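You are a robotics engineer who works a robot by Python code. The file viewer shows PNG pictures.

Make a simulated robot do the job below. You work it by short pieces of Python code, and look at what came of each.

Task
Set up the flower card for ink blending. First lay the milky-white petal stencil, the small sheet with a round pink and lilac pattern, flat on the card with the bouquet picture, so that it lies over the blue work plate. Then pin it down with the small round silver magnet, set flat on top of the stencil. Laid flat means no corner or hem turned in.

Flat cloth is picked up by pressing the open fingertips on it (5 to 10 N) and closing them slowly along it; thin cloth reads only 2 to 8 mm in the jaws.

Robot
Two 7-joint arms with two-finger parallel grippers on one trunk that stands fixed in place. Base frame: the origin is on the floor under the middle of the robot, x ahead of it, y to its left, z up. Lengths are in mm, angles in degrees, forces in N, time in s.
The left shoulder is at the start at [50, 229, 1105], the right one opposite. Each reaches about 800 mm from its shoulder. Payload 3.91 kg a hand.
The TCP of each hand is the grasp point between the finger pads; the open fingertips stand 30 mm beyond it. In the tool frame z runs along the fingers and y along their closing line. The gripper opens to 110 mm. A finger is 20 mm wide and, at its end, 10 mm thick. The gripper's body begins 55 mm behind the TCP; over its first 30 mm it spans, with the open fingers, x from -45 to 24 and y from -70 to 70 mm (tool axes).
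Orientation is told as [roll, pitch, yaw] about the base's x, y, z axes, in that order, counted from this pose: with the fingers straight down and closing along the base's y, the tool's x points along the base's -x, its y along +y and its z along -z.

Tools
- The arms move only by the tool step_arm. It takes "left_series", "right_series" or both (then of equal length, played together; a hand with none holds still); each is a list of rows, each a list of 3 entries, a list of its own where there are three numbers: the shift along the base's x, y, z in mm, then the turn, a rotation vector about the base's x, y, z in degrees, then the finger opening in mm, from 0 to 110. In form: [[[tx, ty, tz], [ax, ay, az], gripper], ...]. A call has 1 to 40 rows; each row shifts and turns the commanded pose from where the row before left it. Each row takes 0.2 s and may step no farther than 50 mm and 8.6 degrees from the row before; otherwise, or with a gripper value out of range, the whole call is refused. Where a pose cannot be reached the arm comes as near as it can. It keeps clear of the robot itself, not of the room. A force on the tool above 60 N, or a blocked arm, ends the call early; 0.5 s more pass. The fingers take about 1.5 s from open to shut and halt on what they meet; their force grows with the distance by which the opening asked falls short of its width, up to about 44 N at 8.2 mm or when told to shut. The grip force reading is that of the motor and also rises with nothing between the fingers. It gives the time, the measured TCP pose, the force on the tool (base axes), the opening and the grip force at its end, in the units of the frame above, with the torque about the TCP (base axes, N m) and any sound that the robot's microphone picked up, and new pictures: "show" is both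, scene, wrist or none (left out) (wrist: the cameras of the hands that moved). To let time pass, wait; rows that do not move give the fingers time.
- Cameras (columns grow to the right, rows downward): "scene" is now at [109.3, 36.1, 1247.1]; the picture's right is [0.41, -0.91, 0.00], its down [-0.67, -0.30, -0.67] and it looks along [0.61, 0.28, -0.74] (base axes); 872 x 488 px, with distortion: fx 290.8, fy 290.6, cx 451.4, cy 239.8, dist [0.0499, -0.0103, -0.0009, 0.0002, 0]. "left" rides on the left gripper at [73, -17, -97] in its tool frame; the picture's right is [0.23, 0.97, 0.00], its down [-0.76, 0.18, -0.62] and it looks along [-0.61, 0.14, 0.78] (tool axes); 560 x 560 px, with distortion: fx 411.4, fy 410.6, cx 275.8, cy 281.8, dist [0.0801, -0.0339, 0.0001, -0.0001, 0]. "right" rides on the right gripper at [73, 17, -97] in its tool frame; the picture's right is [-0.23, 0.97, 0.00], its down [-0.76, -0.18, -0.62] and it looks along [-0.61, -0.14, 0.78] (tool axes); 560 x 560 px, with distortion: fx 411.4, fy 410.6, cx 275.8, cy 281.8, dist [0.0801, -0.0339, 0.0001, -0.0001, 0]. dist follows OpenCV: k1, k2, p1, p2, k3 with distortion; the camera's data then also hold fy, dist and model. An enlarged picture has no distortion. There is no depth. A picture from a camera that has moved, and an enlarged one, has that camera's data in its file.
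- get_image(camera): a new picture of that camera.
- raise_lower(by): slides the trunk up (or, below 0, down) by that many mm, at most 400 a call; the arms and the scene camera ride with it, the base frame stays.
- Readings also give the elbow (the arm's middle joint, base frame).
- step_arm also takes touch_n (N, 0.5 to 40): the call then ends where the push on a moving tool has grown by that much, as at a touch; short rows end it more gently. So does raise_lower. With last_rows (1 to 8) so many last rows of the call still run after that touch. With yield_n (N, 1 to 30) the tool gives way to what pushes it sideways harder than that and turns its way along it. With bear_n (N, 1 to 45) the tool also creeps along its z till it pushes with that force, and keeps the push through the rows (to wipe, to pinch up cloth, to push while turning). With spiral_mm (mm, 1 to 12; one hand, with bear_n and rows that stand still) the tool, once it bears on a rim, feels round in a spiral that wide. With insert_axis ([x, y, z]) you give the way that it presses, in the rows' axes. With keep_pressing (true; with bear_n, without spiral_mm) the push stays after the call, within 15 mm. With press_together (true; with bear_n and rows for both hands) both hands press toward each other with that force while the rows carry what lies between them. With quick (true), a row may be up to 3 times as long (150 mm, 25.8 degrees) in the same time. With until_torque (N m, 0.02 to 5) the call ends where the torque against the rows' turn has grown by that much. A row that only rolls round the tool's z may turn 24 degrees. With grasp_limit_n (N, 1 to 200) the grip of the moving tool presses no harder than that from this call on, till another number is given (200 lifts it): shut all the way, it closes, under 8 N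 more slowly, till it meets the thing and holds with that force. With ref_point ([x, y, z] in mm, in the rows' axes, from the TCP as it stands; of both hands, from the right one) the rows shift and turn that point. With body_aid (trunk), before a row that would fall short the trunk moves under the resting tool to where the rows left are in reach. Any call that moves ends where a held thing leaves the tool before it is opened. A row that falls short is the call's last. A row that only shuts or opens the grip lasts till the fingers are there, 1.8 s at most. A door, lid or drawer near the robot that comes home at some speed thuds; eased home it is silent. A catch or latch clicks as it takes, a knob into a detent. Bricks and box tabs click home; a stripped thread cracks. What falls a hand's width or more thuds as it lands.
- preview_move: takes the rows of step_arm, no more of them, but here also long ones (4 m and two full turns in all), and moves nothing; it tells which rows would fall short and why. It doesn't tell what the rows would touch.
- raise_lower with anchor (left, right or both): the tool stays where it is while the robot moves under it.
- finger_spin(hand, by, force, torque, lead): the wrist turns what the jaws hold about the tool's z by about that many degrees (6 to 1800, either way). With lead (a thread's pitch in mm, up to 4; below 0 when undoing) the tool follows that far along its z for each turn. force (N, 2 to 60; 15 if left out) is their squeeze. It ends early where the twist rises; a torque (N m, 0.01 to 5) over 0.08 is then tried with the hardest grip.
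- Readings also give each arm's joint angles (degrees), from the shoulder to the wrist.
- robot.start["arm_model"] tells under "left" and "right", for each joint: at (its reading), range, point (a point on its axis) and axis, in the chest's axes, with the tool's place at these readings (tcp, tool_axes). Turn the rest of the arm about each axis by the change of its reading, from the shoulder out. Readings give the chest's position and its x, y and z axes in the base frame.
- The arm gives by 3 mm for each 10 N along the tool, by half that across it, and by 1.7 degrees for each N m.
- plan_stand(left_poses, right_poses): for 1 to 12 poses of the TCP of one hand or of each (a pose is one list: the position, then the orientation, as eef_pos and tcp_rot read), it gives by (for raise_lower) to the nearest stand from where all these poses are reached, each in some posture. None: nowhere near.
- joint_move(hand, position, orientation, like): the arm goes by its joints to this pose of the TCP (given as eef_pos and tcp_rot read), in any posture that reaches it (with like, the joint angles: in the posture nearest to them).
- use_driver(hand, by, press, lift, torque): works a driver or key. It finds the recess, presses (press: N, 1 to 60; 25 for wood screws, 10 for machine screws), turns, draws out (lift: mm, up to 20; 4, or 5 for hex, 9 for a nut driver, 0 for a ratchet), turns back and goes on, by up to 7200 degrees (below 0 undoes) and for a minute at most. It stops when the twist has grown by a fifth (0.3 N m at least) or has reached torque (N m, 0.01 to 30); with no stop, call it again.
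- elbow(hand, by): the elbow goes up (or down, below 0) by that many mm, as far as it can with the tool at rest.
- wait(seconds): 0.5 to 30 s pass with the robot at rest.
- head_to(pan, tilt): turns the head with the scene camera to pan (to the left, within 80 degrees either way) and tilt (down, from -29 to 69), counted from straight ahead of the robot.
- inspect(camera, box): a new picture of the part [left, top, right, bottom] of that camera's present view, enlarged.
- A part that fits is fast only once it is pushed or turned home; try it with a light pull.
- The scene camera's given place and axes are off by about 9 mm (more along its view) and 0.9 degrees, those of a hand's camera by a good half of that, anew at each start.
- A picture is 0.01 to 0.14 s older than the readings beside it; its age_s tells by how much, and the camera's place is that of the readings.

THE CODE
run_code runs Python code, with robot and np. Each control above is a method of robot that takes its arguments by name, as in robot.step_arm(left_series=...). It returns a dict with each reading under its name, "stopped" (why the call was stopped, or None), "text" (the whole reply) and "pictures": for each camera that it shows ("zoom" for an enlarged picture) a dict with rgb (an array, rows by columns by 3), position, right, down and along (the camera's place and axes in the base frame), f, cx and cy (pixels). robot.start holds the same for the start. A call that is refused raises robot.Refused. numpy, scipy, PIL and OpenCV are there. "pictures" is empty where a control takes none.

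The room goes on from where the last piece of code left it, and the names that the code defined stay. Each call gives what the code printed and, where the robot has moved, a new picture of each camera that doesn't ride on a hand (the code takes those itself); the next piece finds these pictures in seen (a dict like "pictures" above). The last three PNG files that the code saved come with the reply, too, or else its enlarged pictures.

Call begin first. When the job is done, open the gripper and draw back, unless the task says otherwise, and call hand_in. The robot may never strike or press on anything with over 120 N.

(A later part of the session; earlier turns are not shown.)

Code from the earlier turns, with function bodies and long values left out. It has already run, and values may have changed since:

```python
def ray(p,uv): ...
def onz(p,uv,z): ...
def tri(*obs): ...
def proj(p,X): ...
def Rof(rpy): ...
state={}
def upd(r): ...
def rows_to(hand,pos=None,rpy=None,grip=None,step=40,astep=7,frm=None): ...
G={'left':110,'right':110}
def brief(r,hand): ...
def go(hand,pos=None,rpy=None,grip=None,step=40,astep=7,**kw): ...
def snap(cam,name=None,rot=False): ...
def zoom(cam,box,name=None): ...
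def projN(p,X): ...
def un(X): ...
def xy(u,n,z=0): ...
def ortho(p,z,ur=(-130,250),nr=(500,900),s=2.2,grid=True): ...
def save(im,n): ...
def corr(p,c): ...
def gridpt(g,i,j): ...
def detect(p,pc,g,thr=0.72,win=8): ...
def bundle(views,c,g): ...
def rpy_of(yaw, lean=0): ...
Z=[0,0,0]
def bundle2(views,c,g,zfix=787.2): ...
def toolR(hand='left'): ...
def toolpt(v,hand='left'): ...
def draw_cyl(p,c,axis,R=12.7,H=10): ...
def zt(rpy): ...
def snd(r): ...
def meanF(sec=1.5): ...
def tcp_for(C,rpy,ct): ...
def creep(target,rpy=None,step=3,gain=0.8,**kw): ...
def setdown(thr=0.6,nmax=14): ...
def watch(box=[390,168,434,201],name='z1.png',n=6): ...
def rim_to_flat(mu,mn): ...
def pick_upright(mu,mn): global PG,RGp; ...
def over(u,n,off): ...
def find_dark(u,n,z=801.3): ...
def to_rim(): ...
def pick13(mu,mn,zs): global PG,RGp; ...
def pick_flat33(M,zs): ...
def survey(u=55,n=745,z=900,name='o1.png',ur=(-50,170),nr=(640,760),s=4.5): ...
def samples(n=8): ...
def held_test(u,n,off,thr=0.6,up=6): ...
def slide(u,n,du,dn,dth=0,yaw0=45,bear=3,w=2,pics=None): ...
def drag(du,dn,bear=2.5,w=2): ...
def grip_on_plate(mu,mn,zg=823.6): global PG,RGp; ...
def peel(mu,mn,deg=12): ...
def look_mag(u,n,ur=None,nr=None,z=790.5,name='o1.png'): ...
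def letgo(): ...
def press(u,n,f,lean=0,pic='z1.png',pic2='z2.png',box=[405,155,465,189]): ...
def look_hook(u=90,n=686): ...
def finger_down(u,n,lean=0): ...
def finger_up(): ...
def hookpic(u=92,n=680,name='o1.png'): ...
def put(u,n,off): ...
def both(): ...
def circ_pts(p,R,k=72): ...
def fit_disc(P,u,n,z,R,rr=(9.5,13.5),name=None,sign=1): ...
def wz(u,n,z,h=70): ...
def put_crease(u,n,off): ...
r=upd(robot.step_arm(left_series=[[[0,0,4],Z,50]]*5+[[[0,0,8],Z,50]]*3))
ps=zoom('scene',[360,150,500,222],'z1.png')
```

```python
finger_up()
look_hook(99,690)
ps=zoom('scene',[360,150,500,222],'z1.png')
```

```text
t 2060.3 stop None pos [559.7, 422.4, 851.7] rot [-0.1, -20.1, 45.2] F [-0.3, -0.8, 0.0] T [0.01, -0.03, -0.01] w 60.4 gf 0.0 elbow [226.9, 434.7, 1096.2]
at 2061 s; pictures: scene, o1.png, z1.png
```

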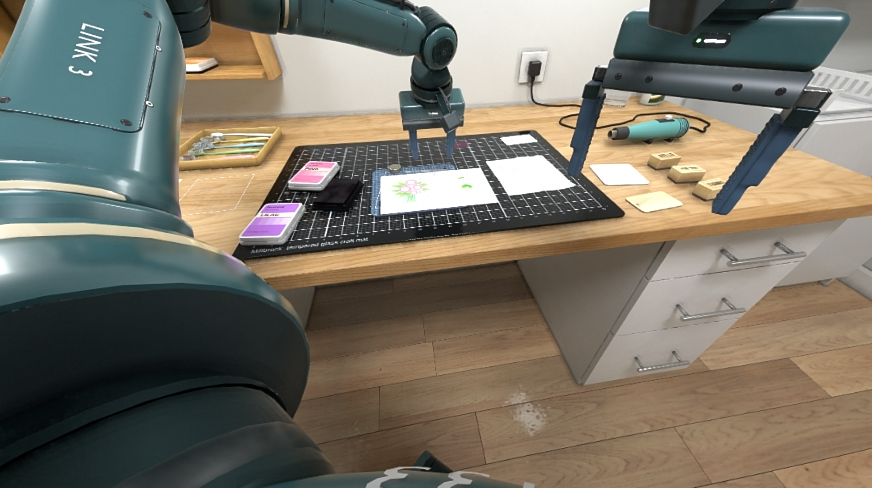

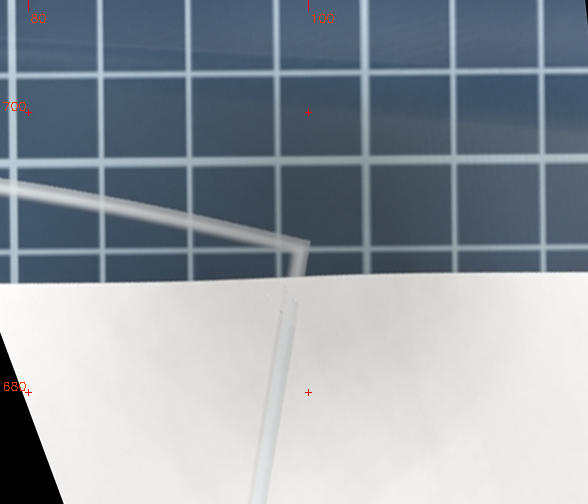

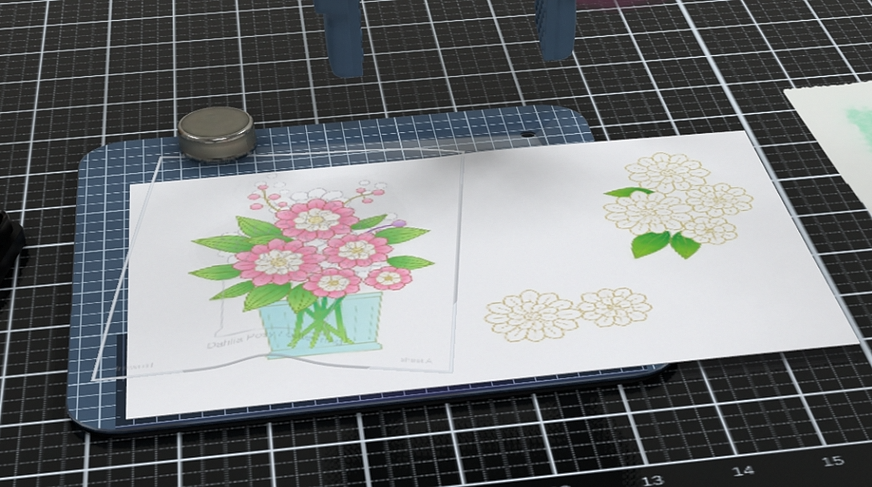

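```python
finger_down(124,600)
drag(-0.5,9,bear=2)
ps=zoom('scene',[360,150,500,222],'z1.png')
save(ortho(ps,791,(-55,215),(535,760),3.6),'o2.png')
```

```text
t 2064.1 stop None pos [510.5, 337.9, 848.8] rot [0.0, 0.1, 44.8] F [-0.6, 0.0, 0.4] T [-0.01, -0.03, 0.0] w 1.4 gf 0.2 elbow [231.1, 429.7, 1097.4]
t 2067.3 stop None pos [513.3, 336.1, 830.2] rot [0.0, 0.1, 44.8] F [-0.1, -0.2, -0.7] T [-0.02, 0.0, 0.01] w 0.0 gf 33.9 elbow [236.4, 428.3, 1088.6]
[125.3 600.6 830.2]
t 2068.4 stop None pos [512.2, 334.7, 825.9] rot [0.0, 0.1, 44.8] F [0.8, -0.4, -0.1] T [0.0, -0.02, 0.01] w 0.0 gf 33.9 elbow [234.0, 428.6, 1089.4]
[125.5 598.8 825.9]
[124.9 600.4 821.3]
t 2076.1 stop None pos [517.3, 342.2, 821.1] rot [0.0, 0.1, 44.8] F [-0.8, 0.8, 2.6] T [0.02, -0.02, 0.02] w 0.0 gf 33.6 elbow [237.0, 426.3, 1085.0]
[124.9 600.4 821.3] [123.8 607.8 821.1]
at 2076 s; pictures: scene, z1.png, o2.png
```

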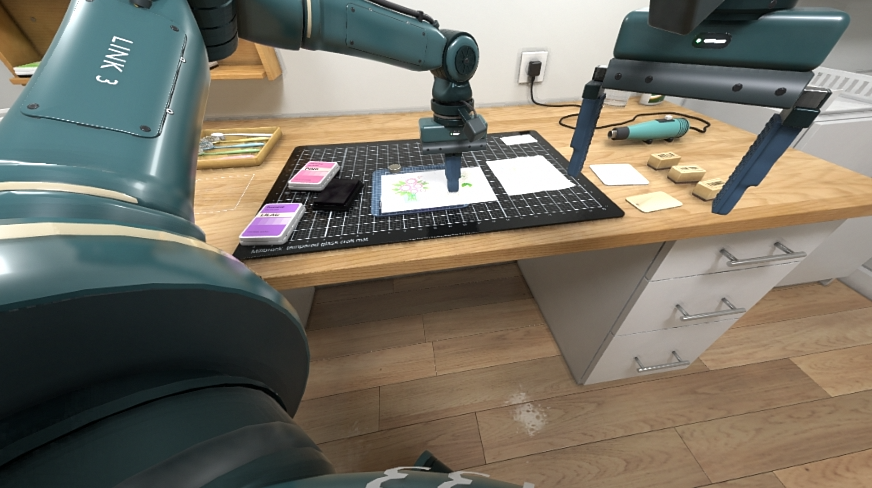

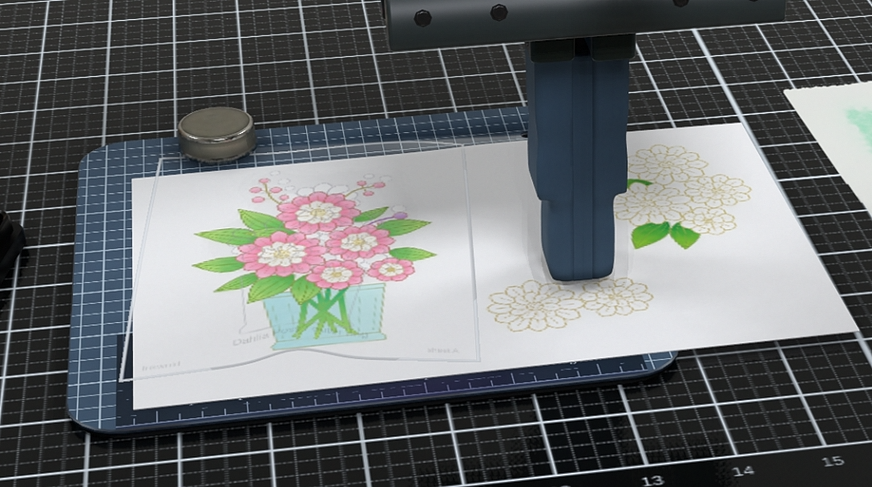

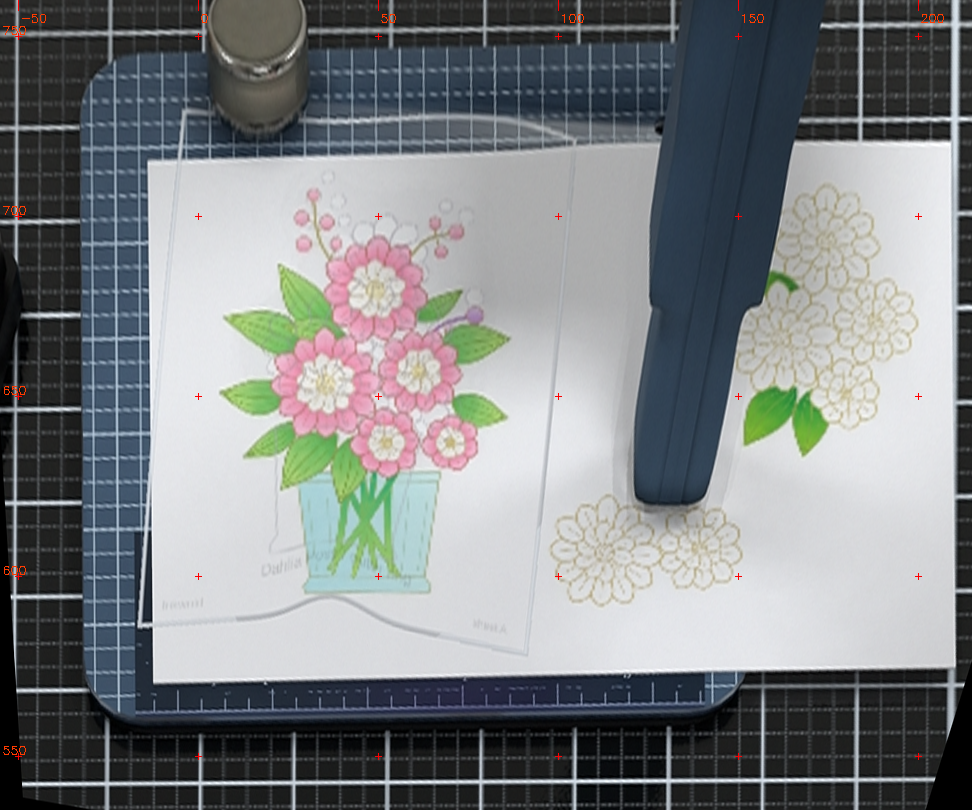

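```python
drag(0,5.5,bear=2)
zoom('scene',[360,150,500,222],'z2.png')
finger_up()
look_hook(100,700)
ps=zoom('scene',[360,150,500,222],'z1.png')
```

```text
t 2079.9 stop None pos [521.0, 347.7, 821.5] rot [0.0, 0.2, 44.8] F [-0.5, -0.4, 0.7] T [-0.03, 0.0, 0.01] w 0.0 gf 33.4 elbow [241.5, 430.3, 1085.1]
[123.8 607.8 821.1] [122.5 614.3 821.5]
t 2085.3 stop None pos [566.7, 430.1, 853.2] rot [-0.1, -20.0, 45.3] F [0.2, -0.7, 0.2] T [-0.02, -0.01, -0.02] w 60.3 gf 0.0 elbow [229.6, 436.0, 1090.5]
at 2086 s; pictures: scene, z2.png, o1.png, z1.png
```

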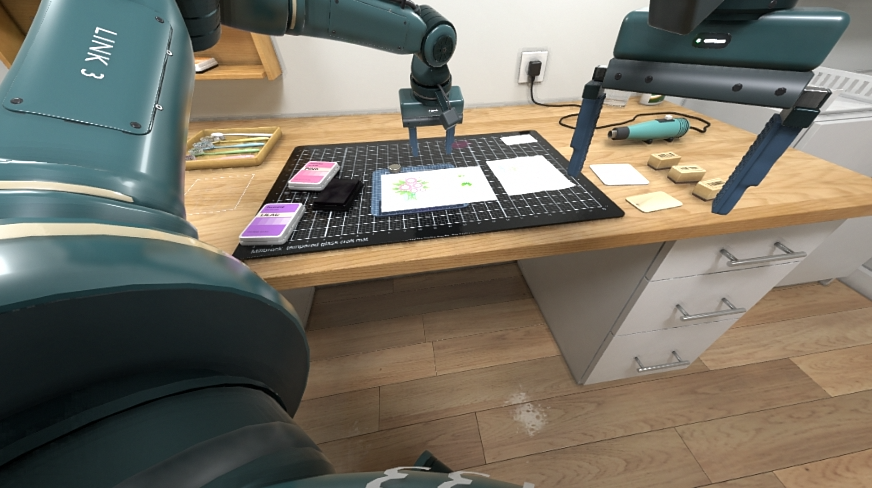

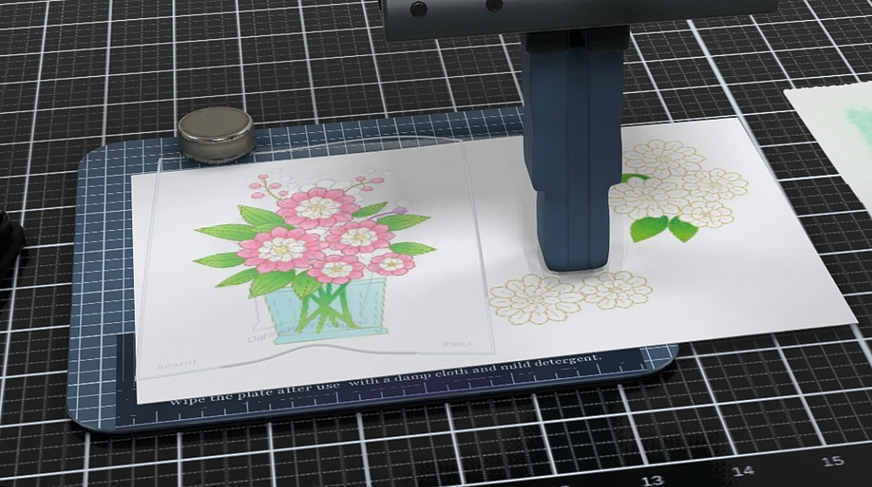

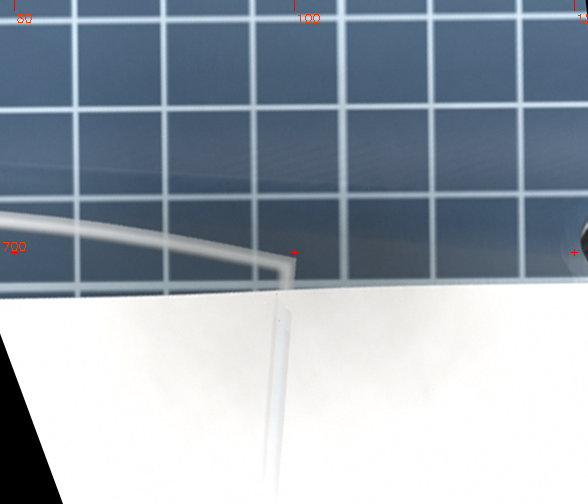

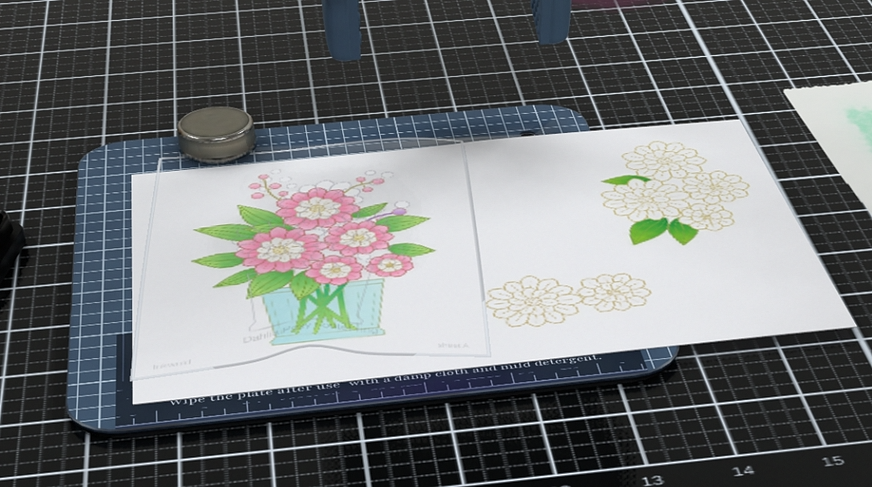

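```python
r=go('left',xy(15,708,853),rpy_of(45,13),grip=60,step=10,astep=4)
look_mag(14,702,ur=(-30,55),nr=(672,735))
ps=zoom('scene',[372,160,452,215],'z1.png')
save(ortho(ps,791,(-35,125),(565,740),5),'o2.png')
```

```text
t 2088.2 stop None pos [512.4, 487.6, 850.4] rot [0.4, -13.1, 44.5] F [0.0, -0.9, -0.4] T [-0.01, -0.02, 0.0] w 60.3 gf 0.0 elbow [186.2, 473.2, 1080.4]
at 2088 s; pictures: scene, o1.png, z1.png, o2.png
```

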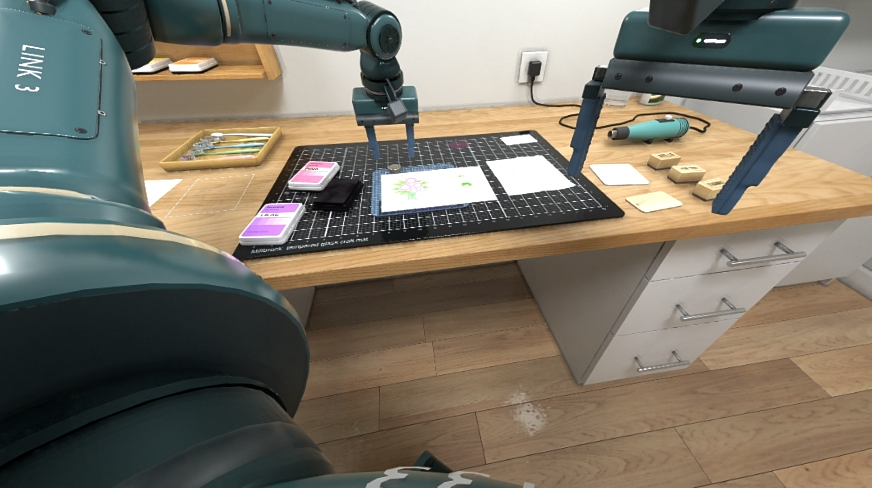

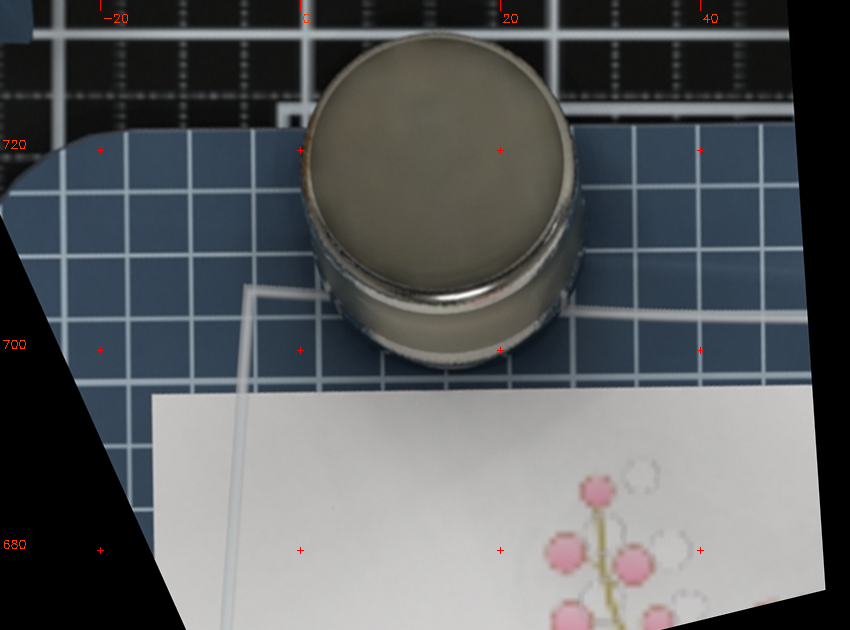

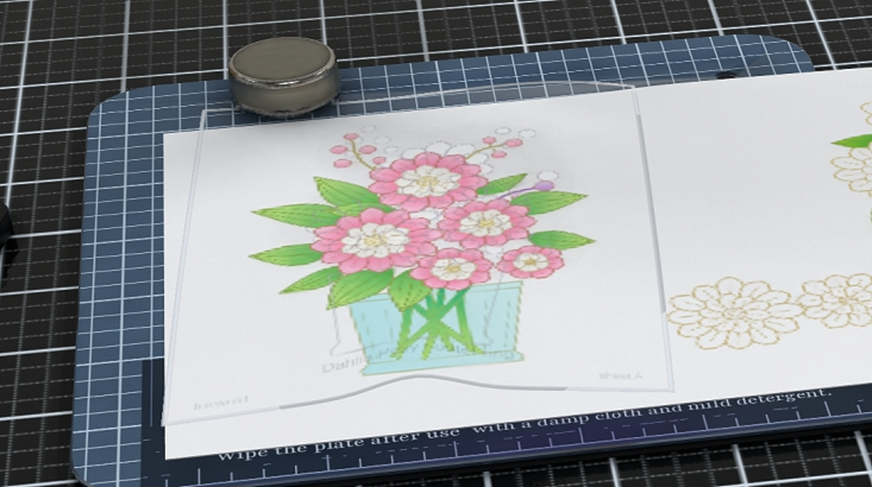

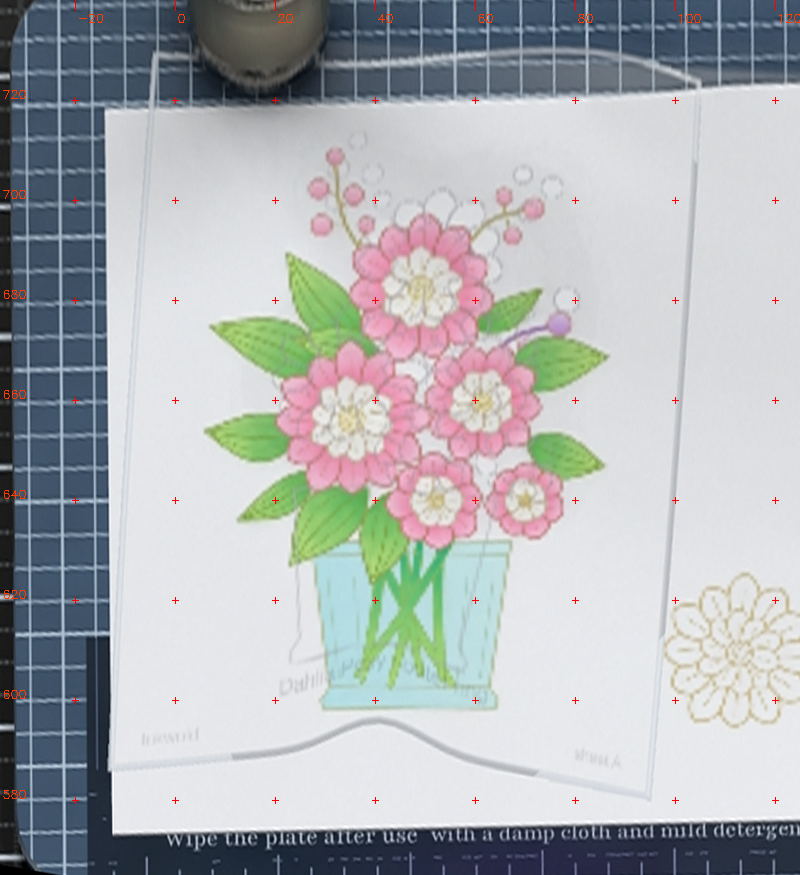

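```python
off=grip_on_plate(15.0,711.0)
peel(15.0,711.0)
put(13.5,715.3,off)
look_mag(14,704)
```

```text
t 2089.1 stop None pos [509.9, 491.7, 842.5] rot [0.0, -13.1, 45.0] F [0.1, -0.5, 0.0] T [0.0, 0.01, 0.02] w 50.8 gf 0.1 elbow [182.2, 477.3, 1074.6]
t 2090.4 stop None pos [511.7, 490.4, 828.3] rot [0.0, -13.1, 45.0] F [1.5, 0.2, 0.1] T [0.02, 0.0, 0.01] w 50.8 gf 0.1 elbow [187.3, 476.1, 1071.8]
[ 15.1 708.6 828.3]
t 2091.8 stop None pos [511.0, 490.8, 824.7] rot [0.0, -13.1, 45.0] F [-1.1, 0.4, -0.5] T [0.01, -0.03, 0.02] w 50.8 gf 0.0 elbow [187.5, 477.4, 1070.5]
[ 14.3 708.4 824.7]
t 2094.6 stop None pos [511.0, 490.9, 824.8] rot [-0.3, -13.2, 45.1] F [-0.1, -0.6, -0.3] T [-0.04, -0.03, 0.0] w 25.9 gf 14.6 elbow [187.7, 475.5, 1069.3]
PG [ 14.2 708.5 824.8]
None [ 13.9 700.7 825.7] [ 0.1  0.1 -0.3]
[ 14.2 699.7 829.7] [ 0.3 -0.1 -0.1]
t 2103.5 stop None pos [510.4, 490.8, 839.6] rot [-0.2, -12.6, 44.8] F [0.3, 0.4, -0.3] T [-0.01, 0.0, -0.01] w 25.9 gf 14.9 elbow [184.9, 473.7, 1077.1]
t 2104.2 stop None pos [514.6, 493.5, 835.3] rot [0.2, -13.0, 44.7] F [0.2, 0.3, -0.1] T [0.0, 0.0, -0.04] w 25.9 gf 14.6 elbow [186.4, 473.6, 1072.6]
t 2105.1 stop None pos [512.5, 494.6, 833.6] rot [0.2, -13.1, 44.7] F [0.7, -0.3, -0.4] T [0.03, 0.0, -0.01] w 25.9 gf 14.8 elbow [187.3, 478.6, 1071.6]
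[ 12.7 712.1 833.6]
t 2106.4 stop None pos [512.4, 494.9, 828.2] rot [0.2, -13.1, 44.7] F [-0.6, 0.6, 0.1] T [0.03, 0.03, 0.01] w 25.9 gf 14.8 elbow [188.3, 477.2, 1070.5]
[ 12.4 712.3 828.2]
[ 12.4 712.4 828.4] [0.07, 0.07, -0.55]
[ 12.4 712.3 826.3] [-0.01, -0.24, -1.69]
[ 12.7 712.7 826.2] [-0.04, 0.06, -1.73]
[ 10.3 712.3 826.1] [0.16, -0.36, -0.73]
[ 12.7 713.8 825.4] [0.81, 0.12, 2.17]
True
at 2115 s; pictures: scene, o1.png
```

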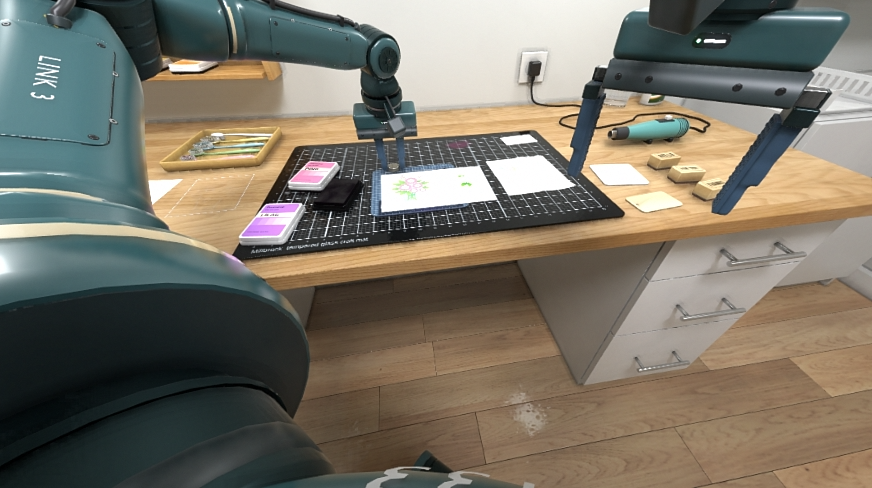

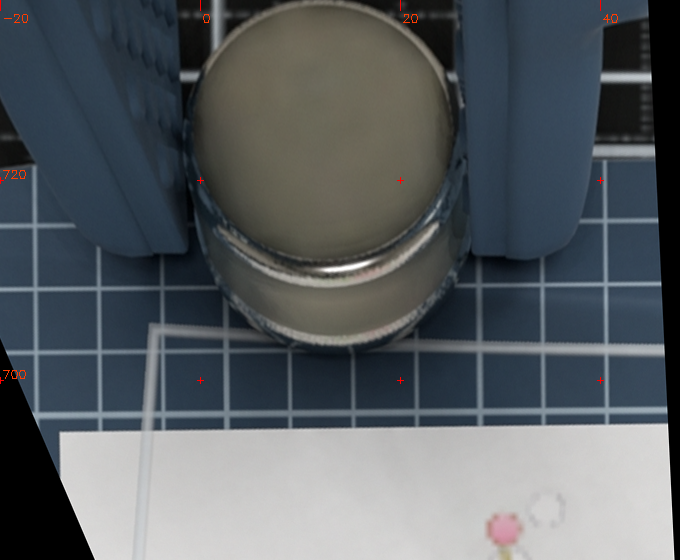

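```python
r=upd(robot.step_arm(left_series=[[Z,Z,w] for w in (20,24,31,31,31)])); snd(r); G['left']=31
r=upd(robot.wait(seconds=2.5)); snd(r)
r=upd(robot.step_arm(left_series=[[Z,Z,w] for w in (35,40,46,50,50)])); snd(r); G['left']=50
r=upd(robot.step_arm(left_series=[[[0,0,4],Z,50]]*5+[[[0,0,6],Z,50]]*2)); snd(r)
finger_down(124,600)
drag(-2.2,4.5,bear=2)
finger_up()
r=go('left',xy(15,710,853),rpy_of(45,13),grip=60,step=10,astep=4)
look_mag(14,702,ur=(-30,55),nr=(672,735))
ps=zoom('scene',[372,160,452,215],'z1.png')
save(ortho(ps,791,(-35,125),(565,740),5),'o2.png')
```

```text
t 2126.8 stop None pos [510.8, 338.6, 846.3] rot [0.2, -0.1, 45.2] F [-0.4, 0.2, 0.8] T [0.01, 0.0, -0.01] w 0.0 gf 28.0 elbow [229.1, 428.8, 1098.6]
t 2129.8 stop None pos [514.1, 336.8, 831.4] rot [0.2, -0.1, 45.2] F [0.3, 0.2, -0.2] T [-0.02, 0.0, -0.03] w 0.0 gf 28.4 elbow [238.6, 426.7, 1092.9]
[125.4 601.7 831.4]
t 2131.1 stop None pos [510.8, 336.8, 827.2] rot [0.2, -0.1, 45.2] F [0.2, 0.2, 0.0] T [-0.01, -0.05, 0.04] w 0.0 gf 28.0 elbow [237.4, 428.4, 1088.1]
[123.  599.3 827.2]
[123.8 598.7 819.9]
t 2137.9 stop None pos [513.3, 340.5, 821.5] rot [0.2, -0.1, 45.2] F [0.6, 0.4, 2.4] T [-0.03, 0.03, -0.01] w 0.0 gf 28.0 elbow [239.2, 430.5, 1090.0]
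[123.8 598.7 819.9] [122.2 603.7 821.5]
t 2144.1 stop None pos [514.4, 492.1, 850.8] rot [-0.3, -12.6, 44.7] F [-0.3, 0.0, -0.1] T [0.01, 0.01, -0.01] w 60.3 gf 0.0 elbow [186.2, 475.6, 1074.6]
at 2144 s; pictures: scene, o1.png, z1.png, o2.png
```

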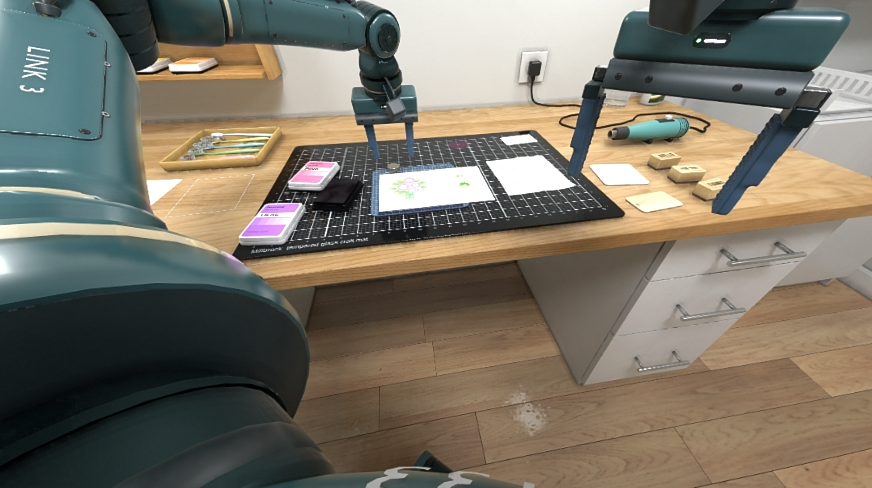

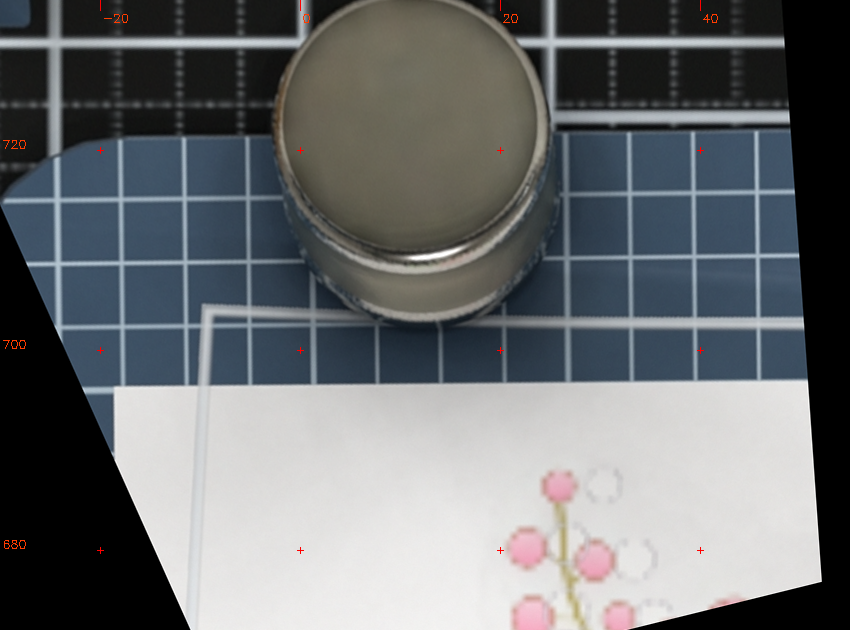

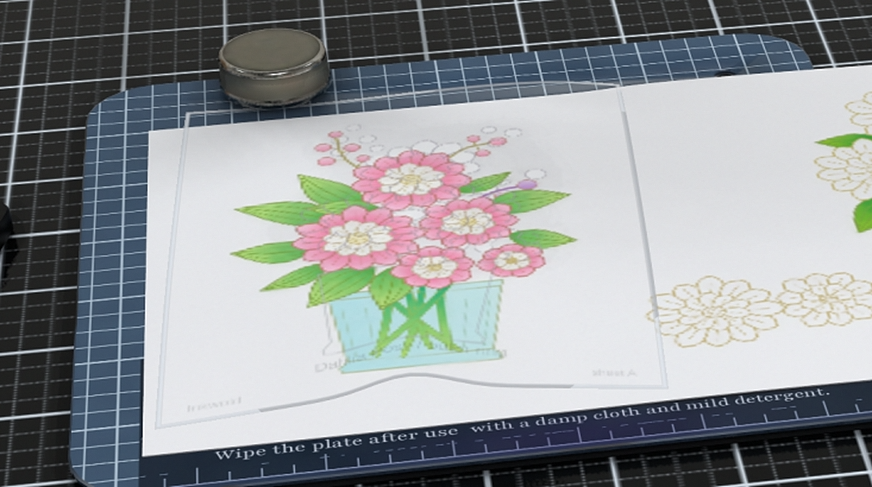

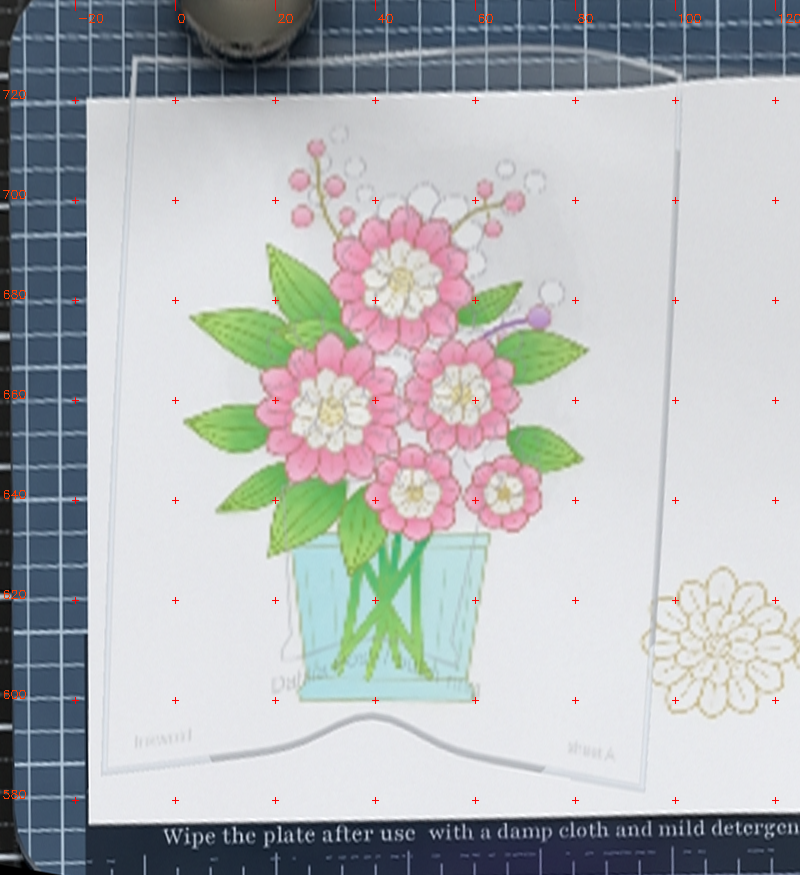

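```python
r=upd(robot.step_arm(left_series=[[[0,0,4],Z,60]]*2))
finger_down(124,600)
drag(0,3.0,bear=2)
finger_up()
r=go('left',xy(13,711,853),rpy_of(45,13),grip=60,step=10,astep=4)
look_mag(14,702,ur=(-30,55),nr=(672,735))
ps=zoom('scene',[372,160,452,215],'z1.png')
save(ortho(ps,791,(-35,125),(565,740),5),'o2.png')
```

```text
t 2149.3 stop None pos [513.8, 335.2, 847.4] rot [0.5, -0.4, 44.8] F [-0.8, 0.0, -0.8] T [-0.01, 0.0, -0.02] w 0.0 gf 33.3 elbow [232.8, 426.1, 1100.9]
t 2152.3 stop None pos [510.3, 336.8, 831.2] rot [0.4, -0.4, 44.9] F [-0.2, -0.8, 0.3] T [0.01, -0.01, 0.02] w 0.0 gf 34.1 elbow [234.1, 430.2, 1090.8]
[122.7 599.  831.2]
t 2153.6 stop None pos [511.9, 337.8, 827.4] rot [0.4, -0.4, 45.0] F [-0.2, 0.2, 0.1] T [-0.02, 0.01, 0.0] w 0.0 gf 33.8 elbow [235.2, 428.8, 1089.1]
[123.1 600.8 827.4]
[122.5 600.1 818.9]
t 2159.5 stop None pos [514.9, 337.2, 820.5] rot [0.6, -0.2, 44.9] F [-0.2, -0.7, 2.8] T [-0.06, 0.02, -0.06] w 0.0 gf 34.3 elbow [237.5, 426.1, 1088.3]
[122.5 600.1 818.9] [125.7 602.5 820.5]
t 2165.6 stop None pos [514.1, 494.9, 854.7] rot [-0.5, -12.4, 45.2] F [0.2, 0.3, 0.0] T [0.04, -0.02, 0.04] w 60.1 gf 0.0 elbow [186.2, 474.6, 1080.6]
at 2166 s; pictures: scene, o1.png, z1.png, o2.png
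```

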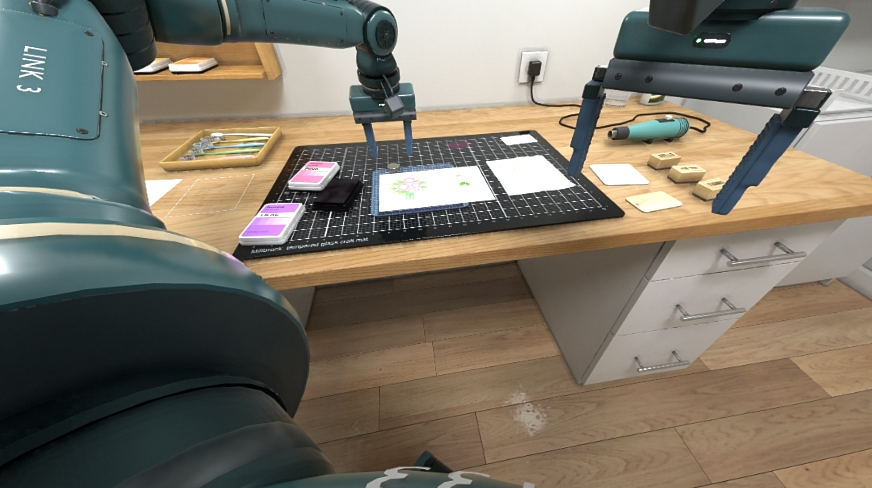

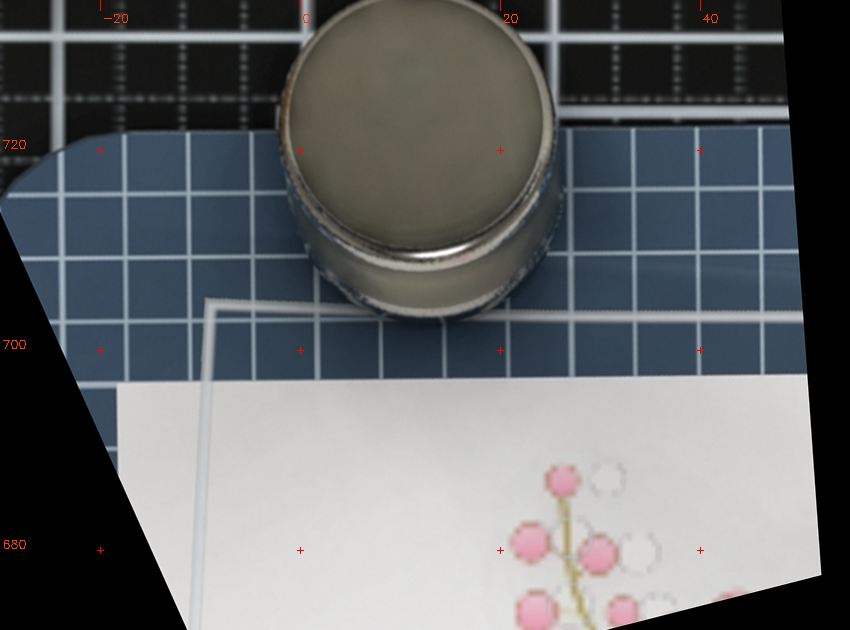

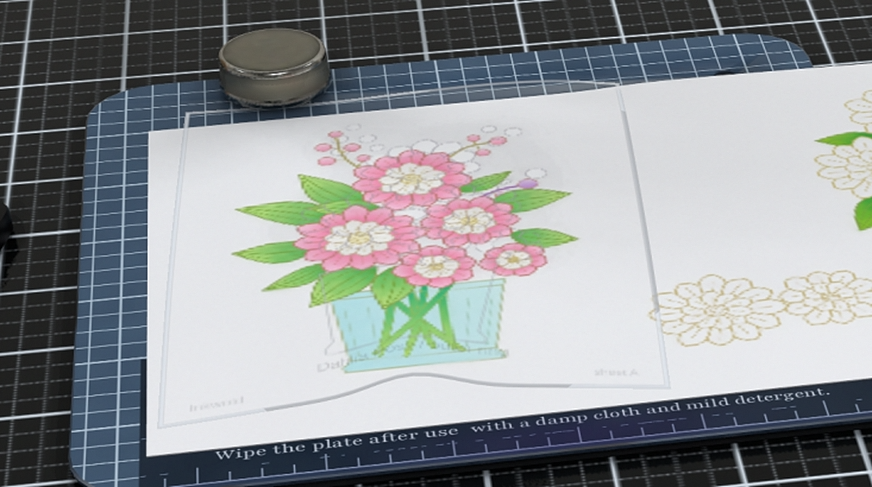

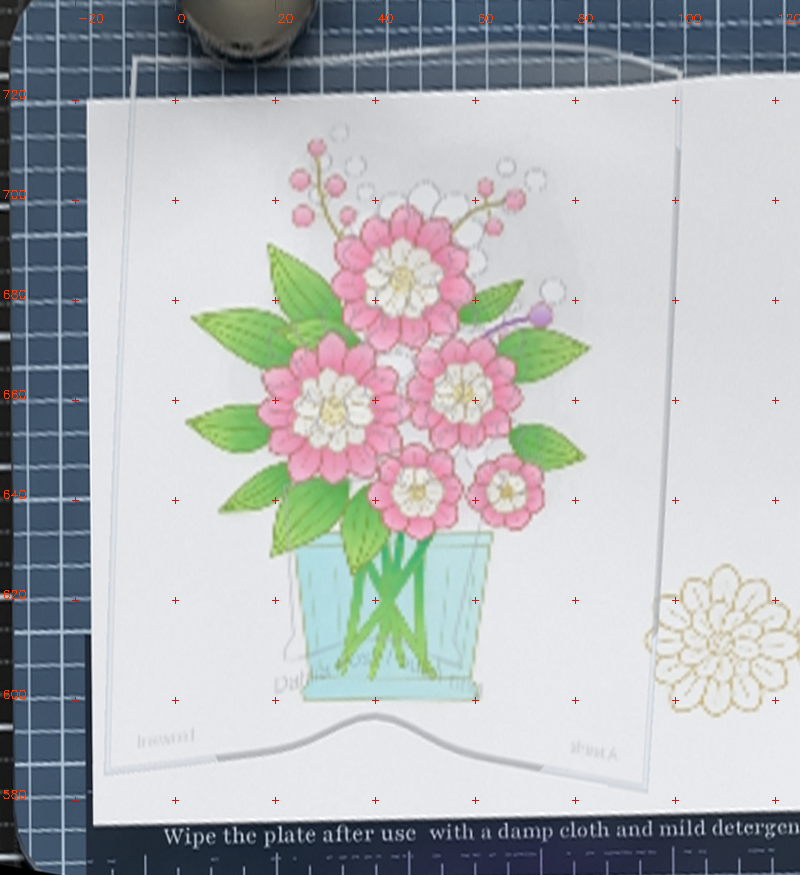

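```python
off=grip_on_plate(12.9,716.2)
peel(12.9,716.2)
r=go('left',xy(39,580,856),rpy_of(45,13),step=10); snd(r); assert r['left_width']>24
look_mag(39,570,z=791,ur=(-10,90),nr=(545,605))
t=un(state['left_eef_pos']); P=wz(t[0],t[1],t[2]-26); print(t)
save(ortho(P,t[2]-24.3,(t[0]-22,t[0]+22),(t[1]-22,t[1]+22),10),'o2.png')
ps=zoom('scene',[372,160,452,215],'z1.png')
```

```text
t 2167.2 stop None pos [511.9, 493.7, 838.3] rot [0.4, -13.5, 45.1] F [-0.3, 0.4, -0.9] T [0.01, 0.01, -0.02] w 49.6 gf 0.1 elbow [189.9, 474.8, 1073.0]
t 2168.3 stop None pos [512.4, 495.3, 831.9] rot [0.4, -13.6, 45.1] F [0.2, 0.2, 0.4] T [0.05, 0.0, 0.03] w 49.6 gf 0.1 elbow [187.1, 478.2, 1072.1]
[ 12.1 712.6 831.9]
t 2170.5 stop None pos [512.5, 495.2, 823.6] rot [0.4, -13.6, 45.1] F [-1.4, -0.4, 0.6] T [0.01, 0.01, 0.04] w 49.6 gf 0.1 elbow [190.6, 475.2, 1071.4]
[ 12.2 712.6 823.6]
t 2173.3 stop None pos [512.5, 495.2, 823.5] rot [0.5, -13.6, 45.1] F [0.4, 0.5, 0.0] T [-0.01, -0.02, -0.02] w 26.0 gf 15.8 elbow [190.6, 475.2, 1071.4]
PG [ 12.2 712.6 823.5]
None [ 11.4 705.2 825. ] [-0.1 -0.1  0.1]
[ 10.  706.8 828.9] [ 0.1 -0.2 -0.1]
t 2182.2 stop None pos [512.5, 496.6, 837.6] rot [0.2, -13.0, 44.8] F [-0.5, 0.1, 0.5] T [-0.01, 0.02, -0.01] w 26.0 gf 15.4 elbow [187.6, 474.4, 1074.3]
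t 2185.6 stop None pos [439.5, 382.6, 856.3] rot [-0.2, -13.0, 45.2] F [0.3, 0.4, -0.3] T [0.02, 0.01, 0.0] w 26.0 gf 14.7 elbow [143.2, 480.0, 1101.3]
[ 40.2 581.3 856.3]
at 2186 s; pictures: scene, o1.png, o2.png, z1.png
```

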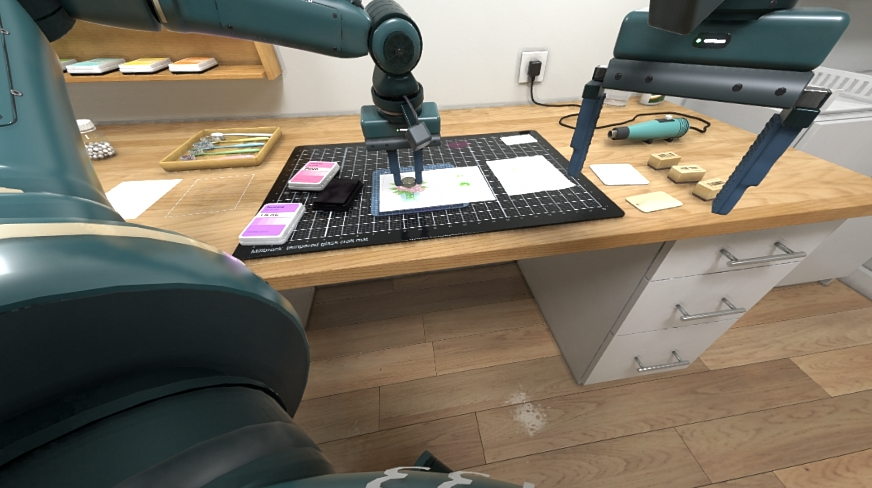

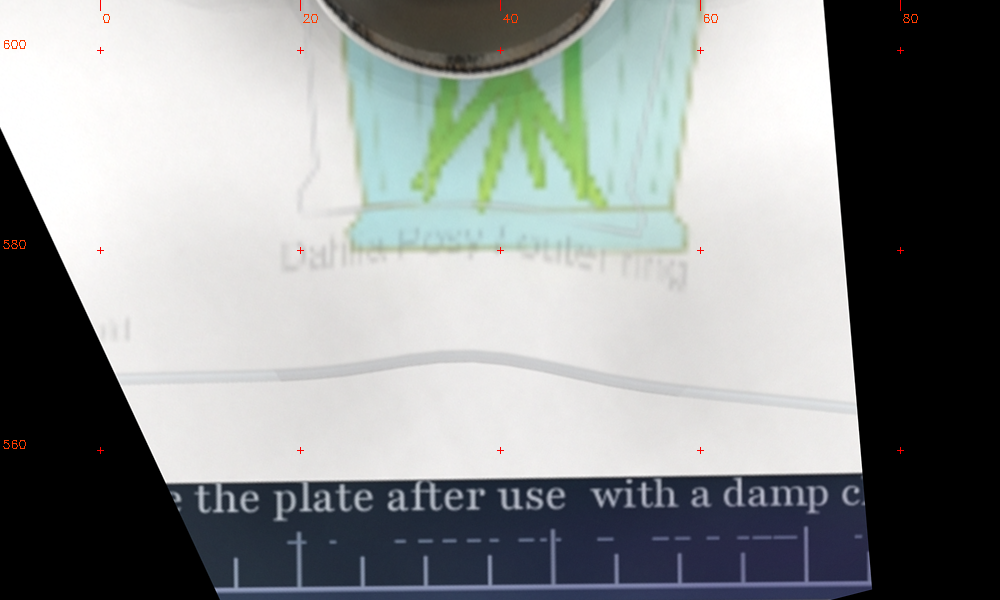

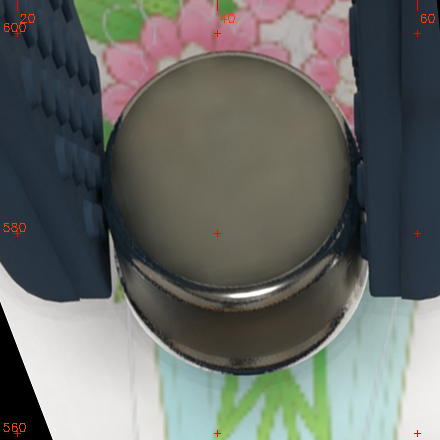

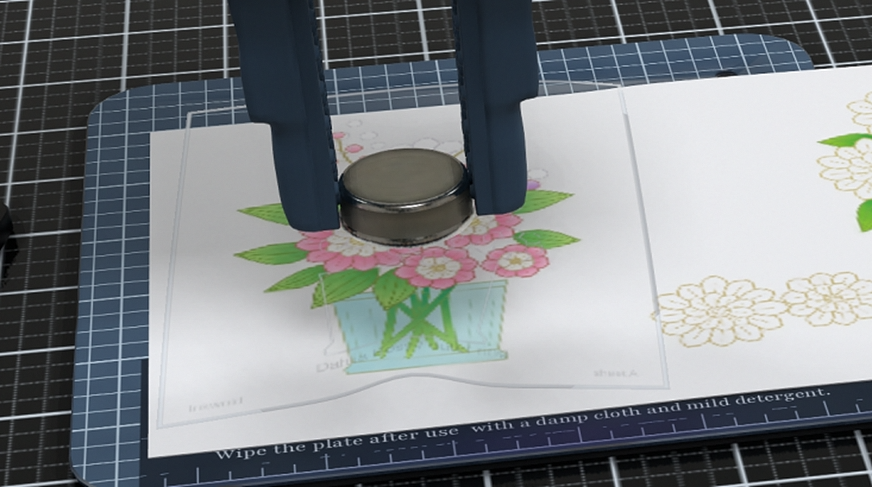

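```python
r=go('left',xy(39.2,572.6,839),rpy_of(45,13),step=4,astep=2)
r=creep(xy(39.2,572.6,833),step=2,gain=0.8)
r=creep(xy(39.2,572.6,828),step=1.5,gain=0.6)
print(setdown(0.6,16))
t=un(state['left_eef_pos']); P=wz(t[0],t[1]+3,798)
save(ortho(P,t[2]-23.1,(18,62),(554,598),10),'o2.png')
save(ortho(P,791.5,(14,66),(554,606),10),'o1.png')
```

```text
t 2187.0 stop None pos [431.5, 378.2, 839.1] rot [0.0, -12.9, 45.1] F [-0.8, 1.2, -1.2] T [0.01, 0.0, 0.05] w 26.0 gf 15.6 elbow [143.5, 481.1, 1096.4]
t 2188.3 stop None pos [433.3, 375.9, 833.2] rot [0.0, -13.1, 45.0] F [0.2, 0.2, -0.2] T [0.03, -0.01, 0.03] w 26.0 gf 15.5 elbow [146.2, 485.5, 1094.5]
[ 40.6 572.2 833.2]
t 2189.6 stop None pos [433.6, 377.4, 827.3] rot [-0.1, -12.9, 45.1] F [0.4, -0.3, -0.2] T [0.0, -0.02, -0.01] w 26.0 gf 15.6 elbow [143.5, 483.6, 1093.8]
[ 39.7 573.5 827.3]
[ 38.9 572.8 826.4] [-0.07, -0.12, -0.13]
[ 38.3 573.5 826. ] [-0.13, 0.14, 0.09]
[ 38.3 573.5 826. ] [0.12, 0.17, -0.13]
[ 39.2 573.7 825.5] [0.08, -0.22, -0.24]
[ 39.5 573.5 825.1] [-0.04, 0.15, 0.76]
True
at 2197 s; pictures: scene, o2.png, o1.png
```

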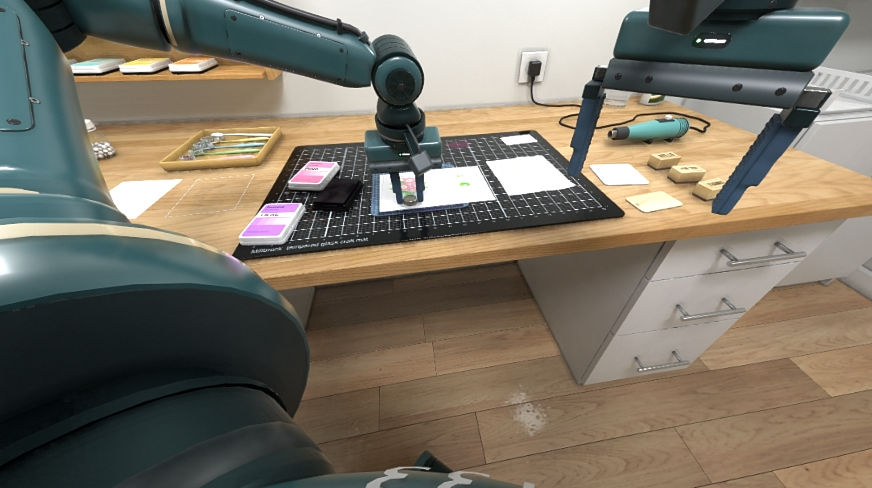

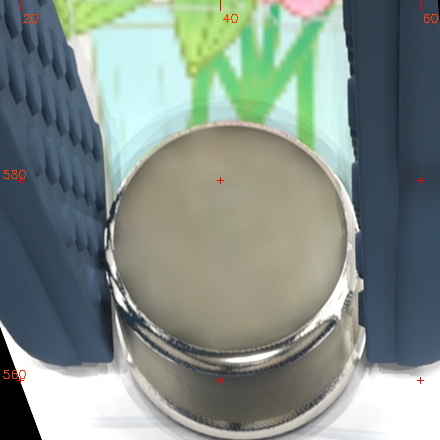

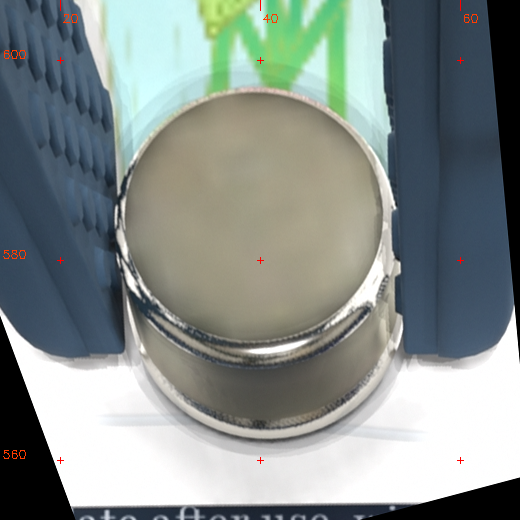

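```python
r=upd(robot.step_arm(left_series=[[[0,0,0.45],Z,15]]*3)); print(un(state['left_eef_pos']),meanF(1.5))
r=upd(robot.step_arm(left_series=[[Z,Z,w] for w in (20,24,31,31,31)])); snd(r); G['left']=31; brief(r,'left')
watch([390,183,430,213])
r=upd(robot.step_arm(left_series=[[Z,Z,w] for w in (35,39,39)])); snd(r); G['left']=39
r=upd(robot.wait(seconds=4)); snd(r)
P=wz(41,576,799)
save(ortho(P,802.5,(19,63),(554,598),10),'o2.png')
```

```text
[ 38.7 572.8 826.2] [ 0. -0.  0.]
t 2201.2 stop None pos [432.6, 377.7, 826.2] rot [-0.2, -13.1, 45.1] F [-0.5, -0.4, 0.5] T [0.01, -0.01, -0.02] w 31.0 gf 0.0 elbow [146.7, 483.7, 1091.4]
at 2210 s; pictures: scene, z1.png, o2.png
```

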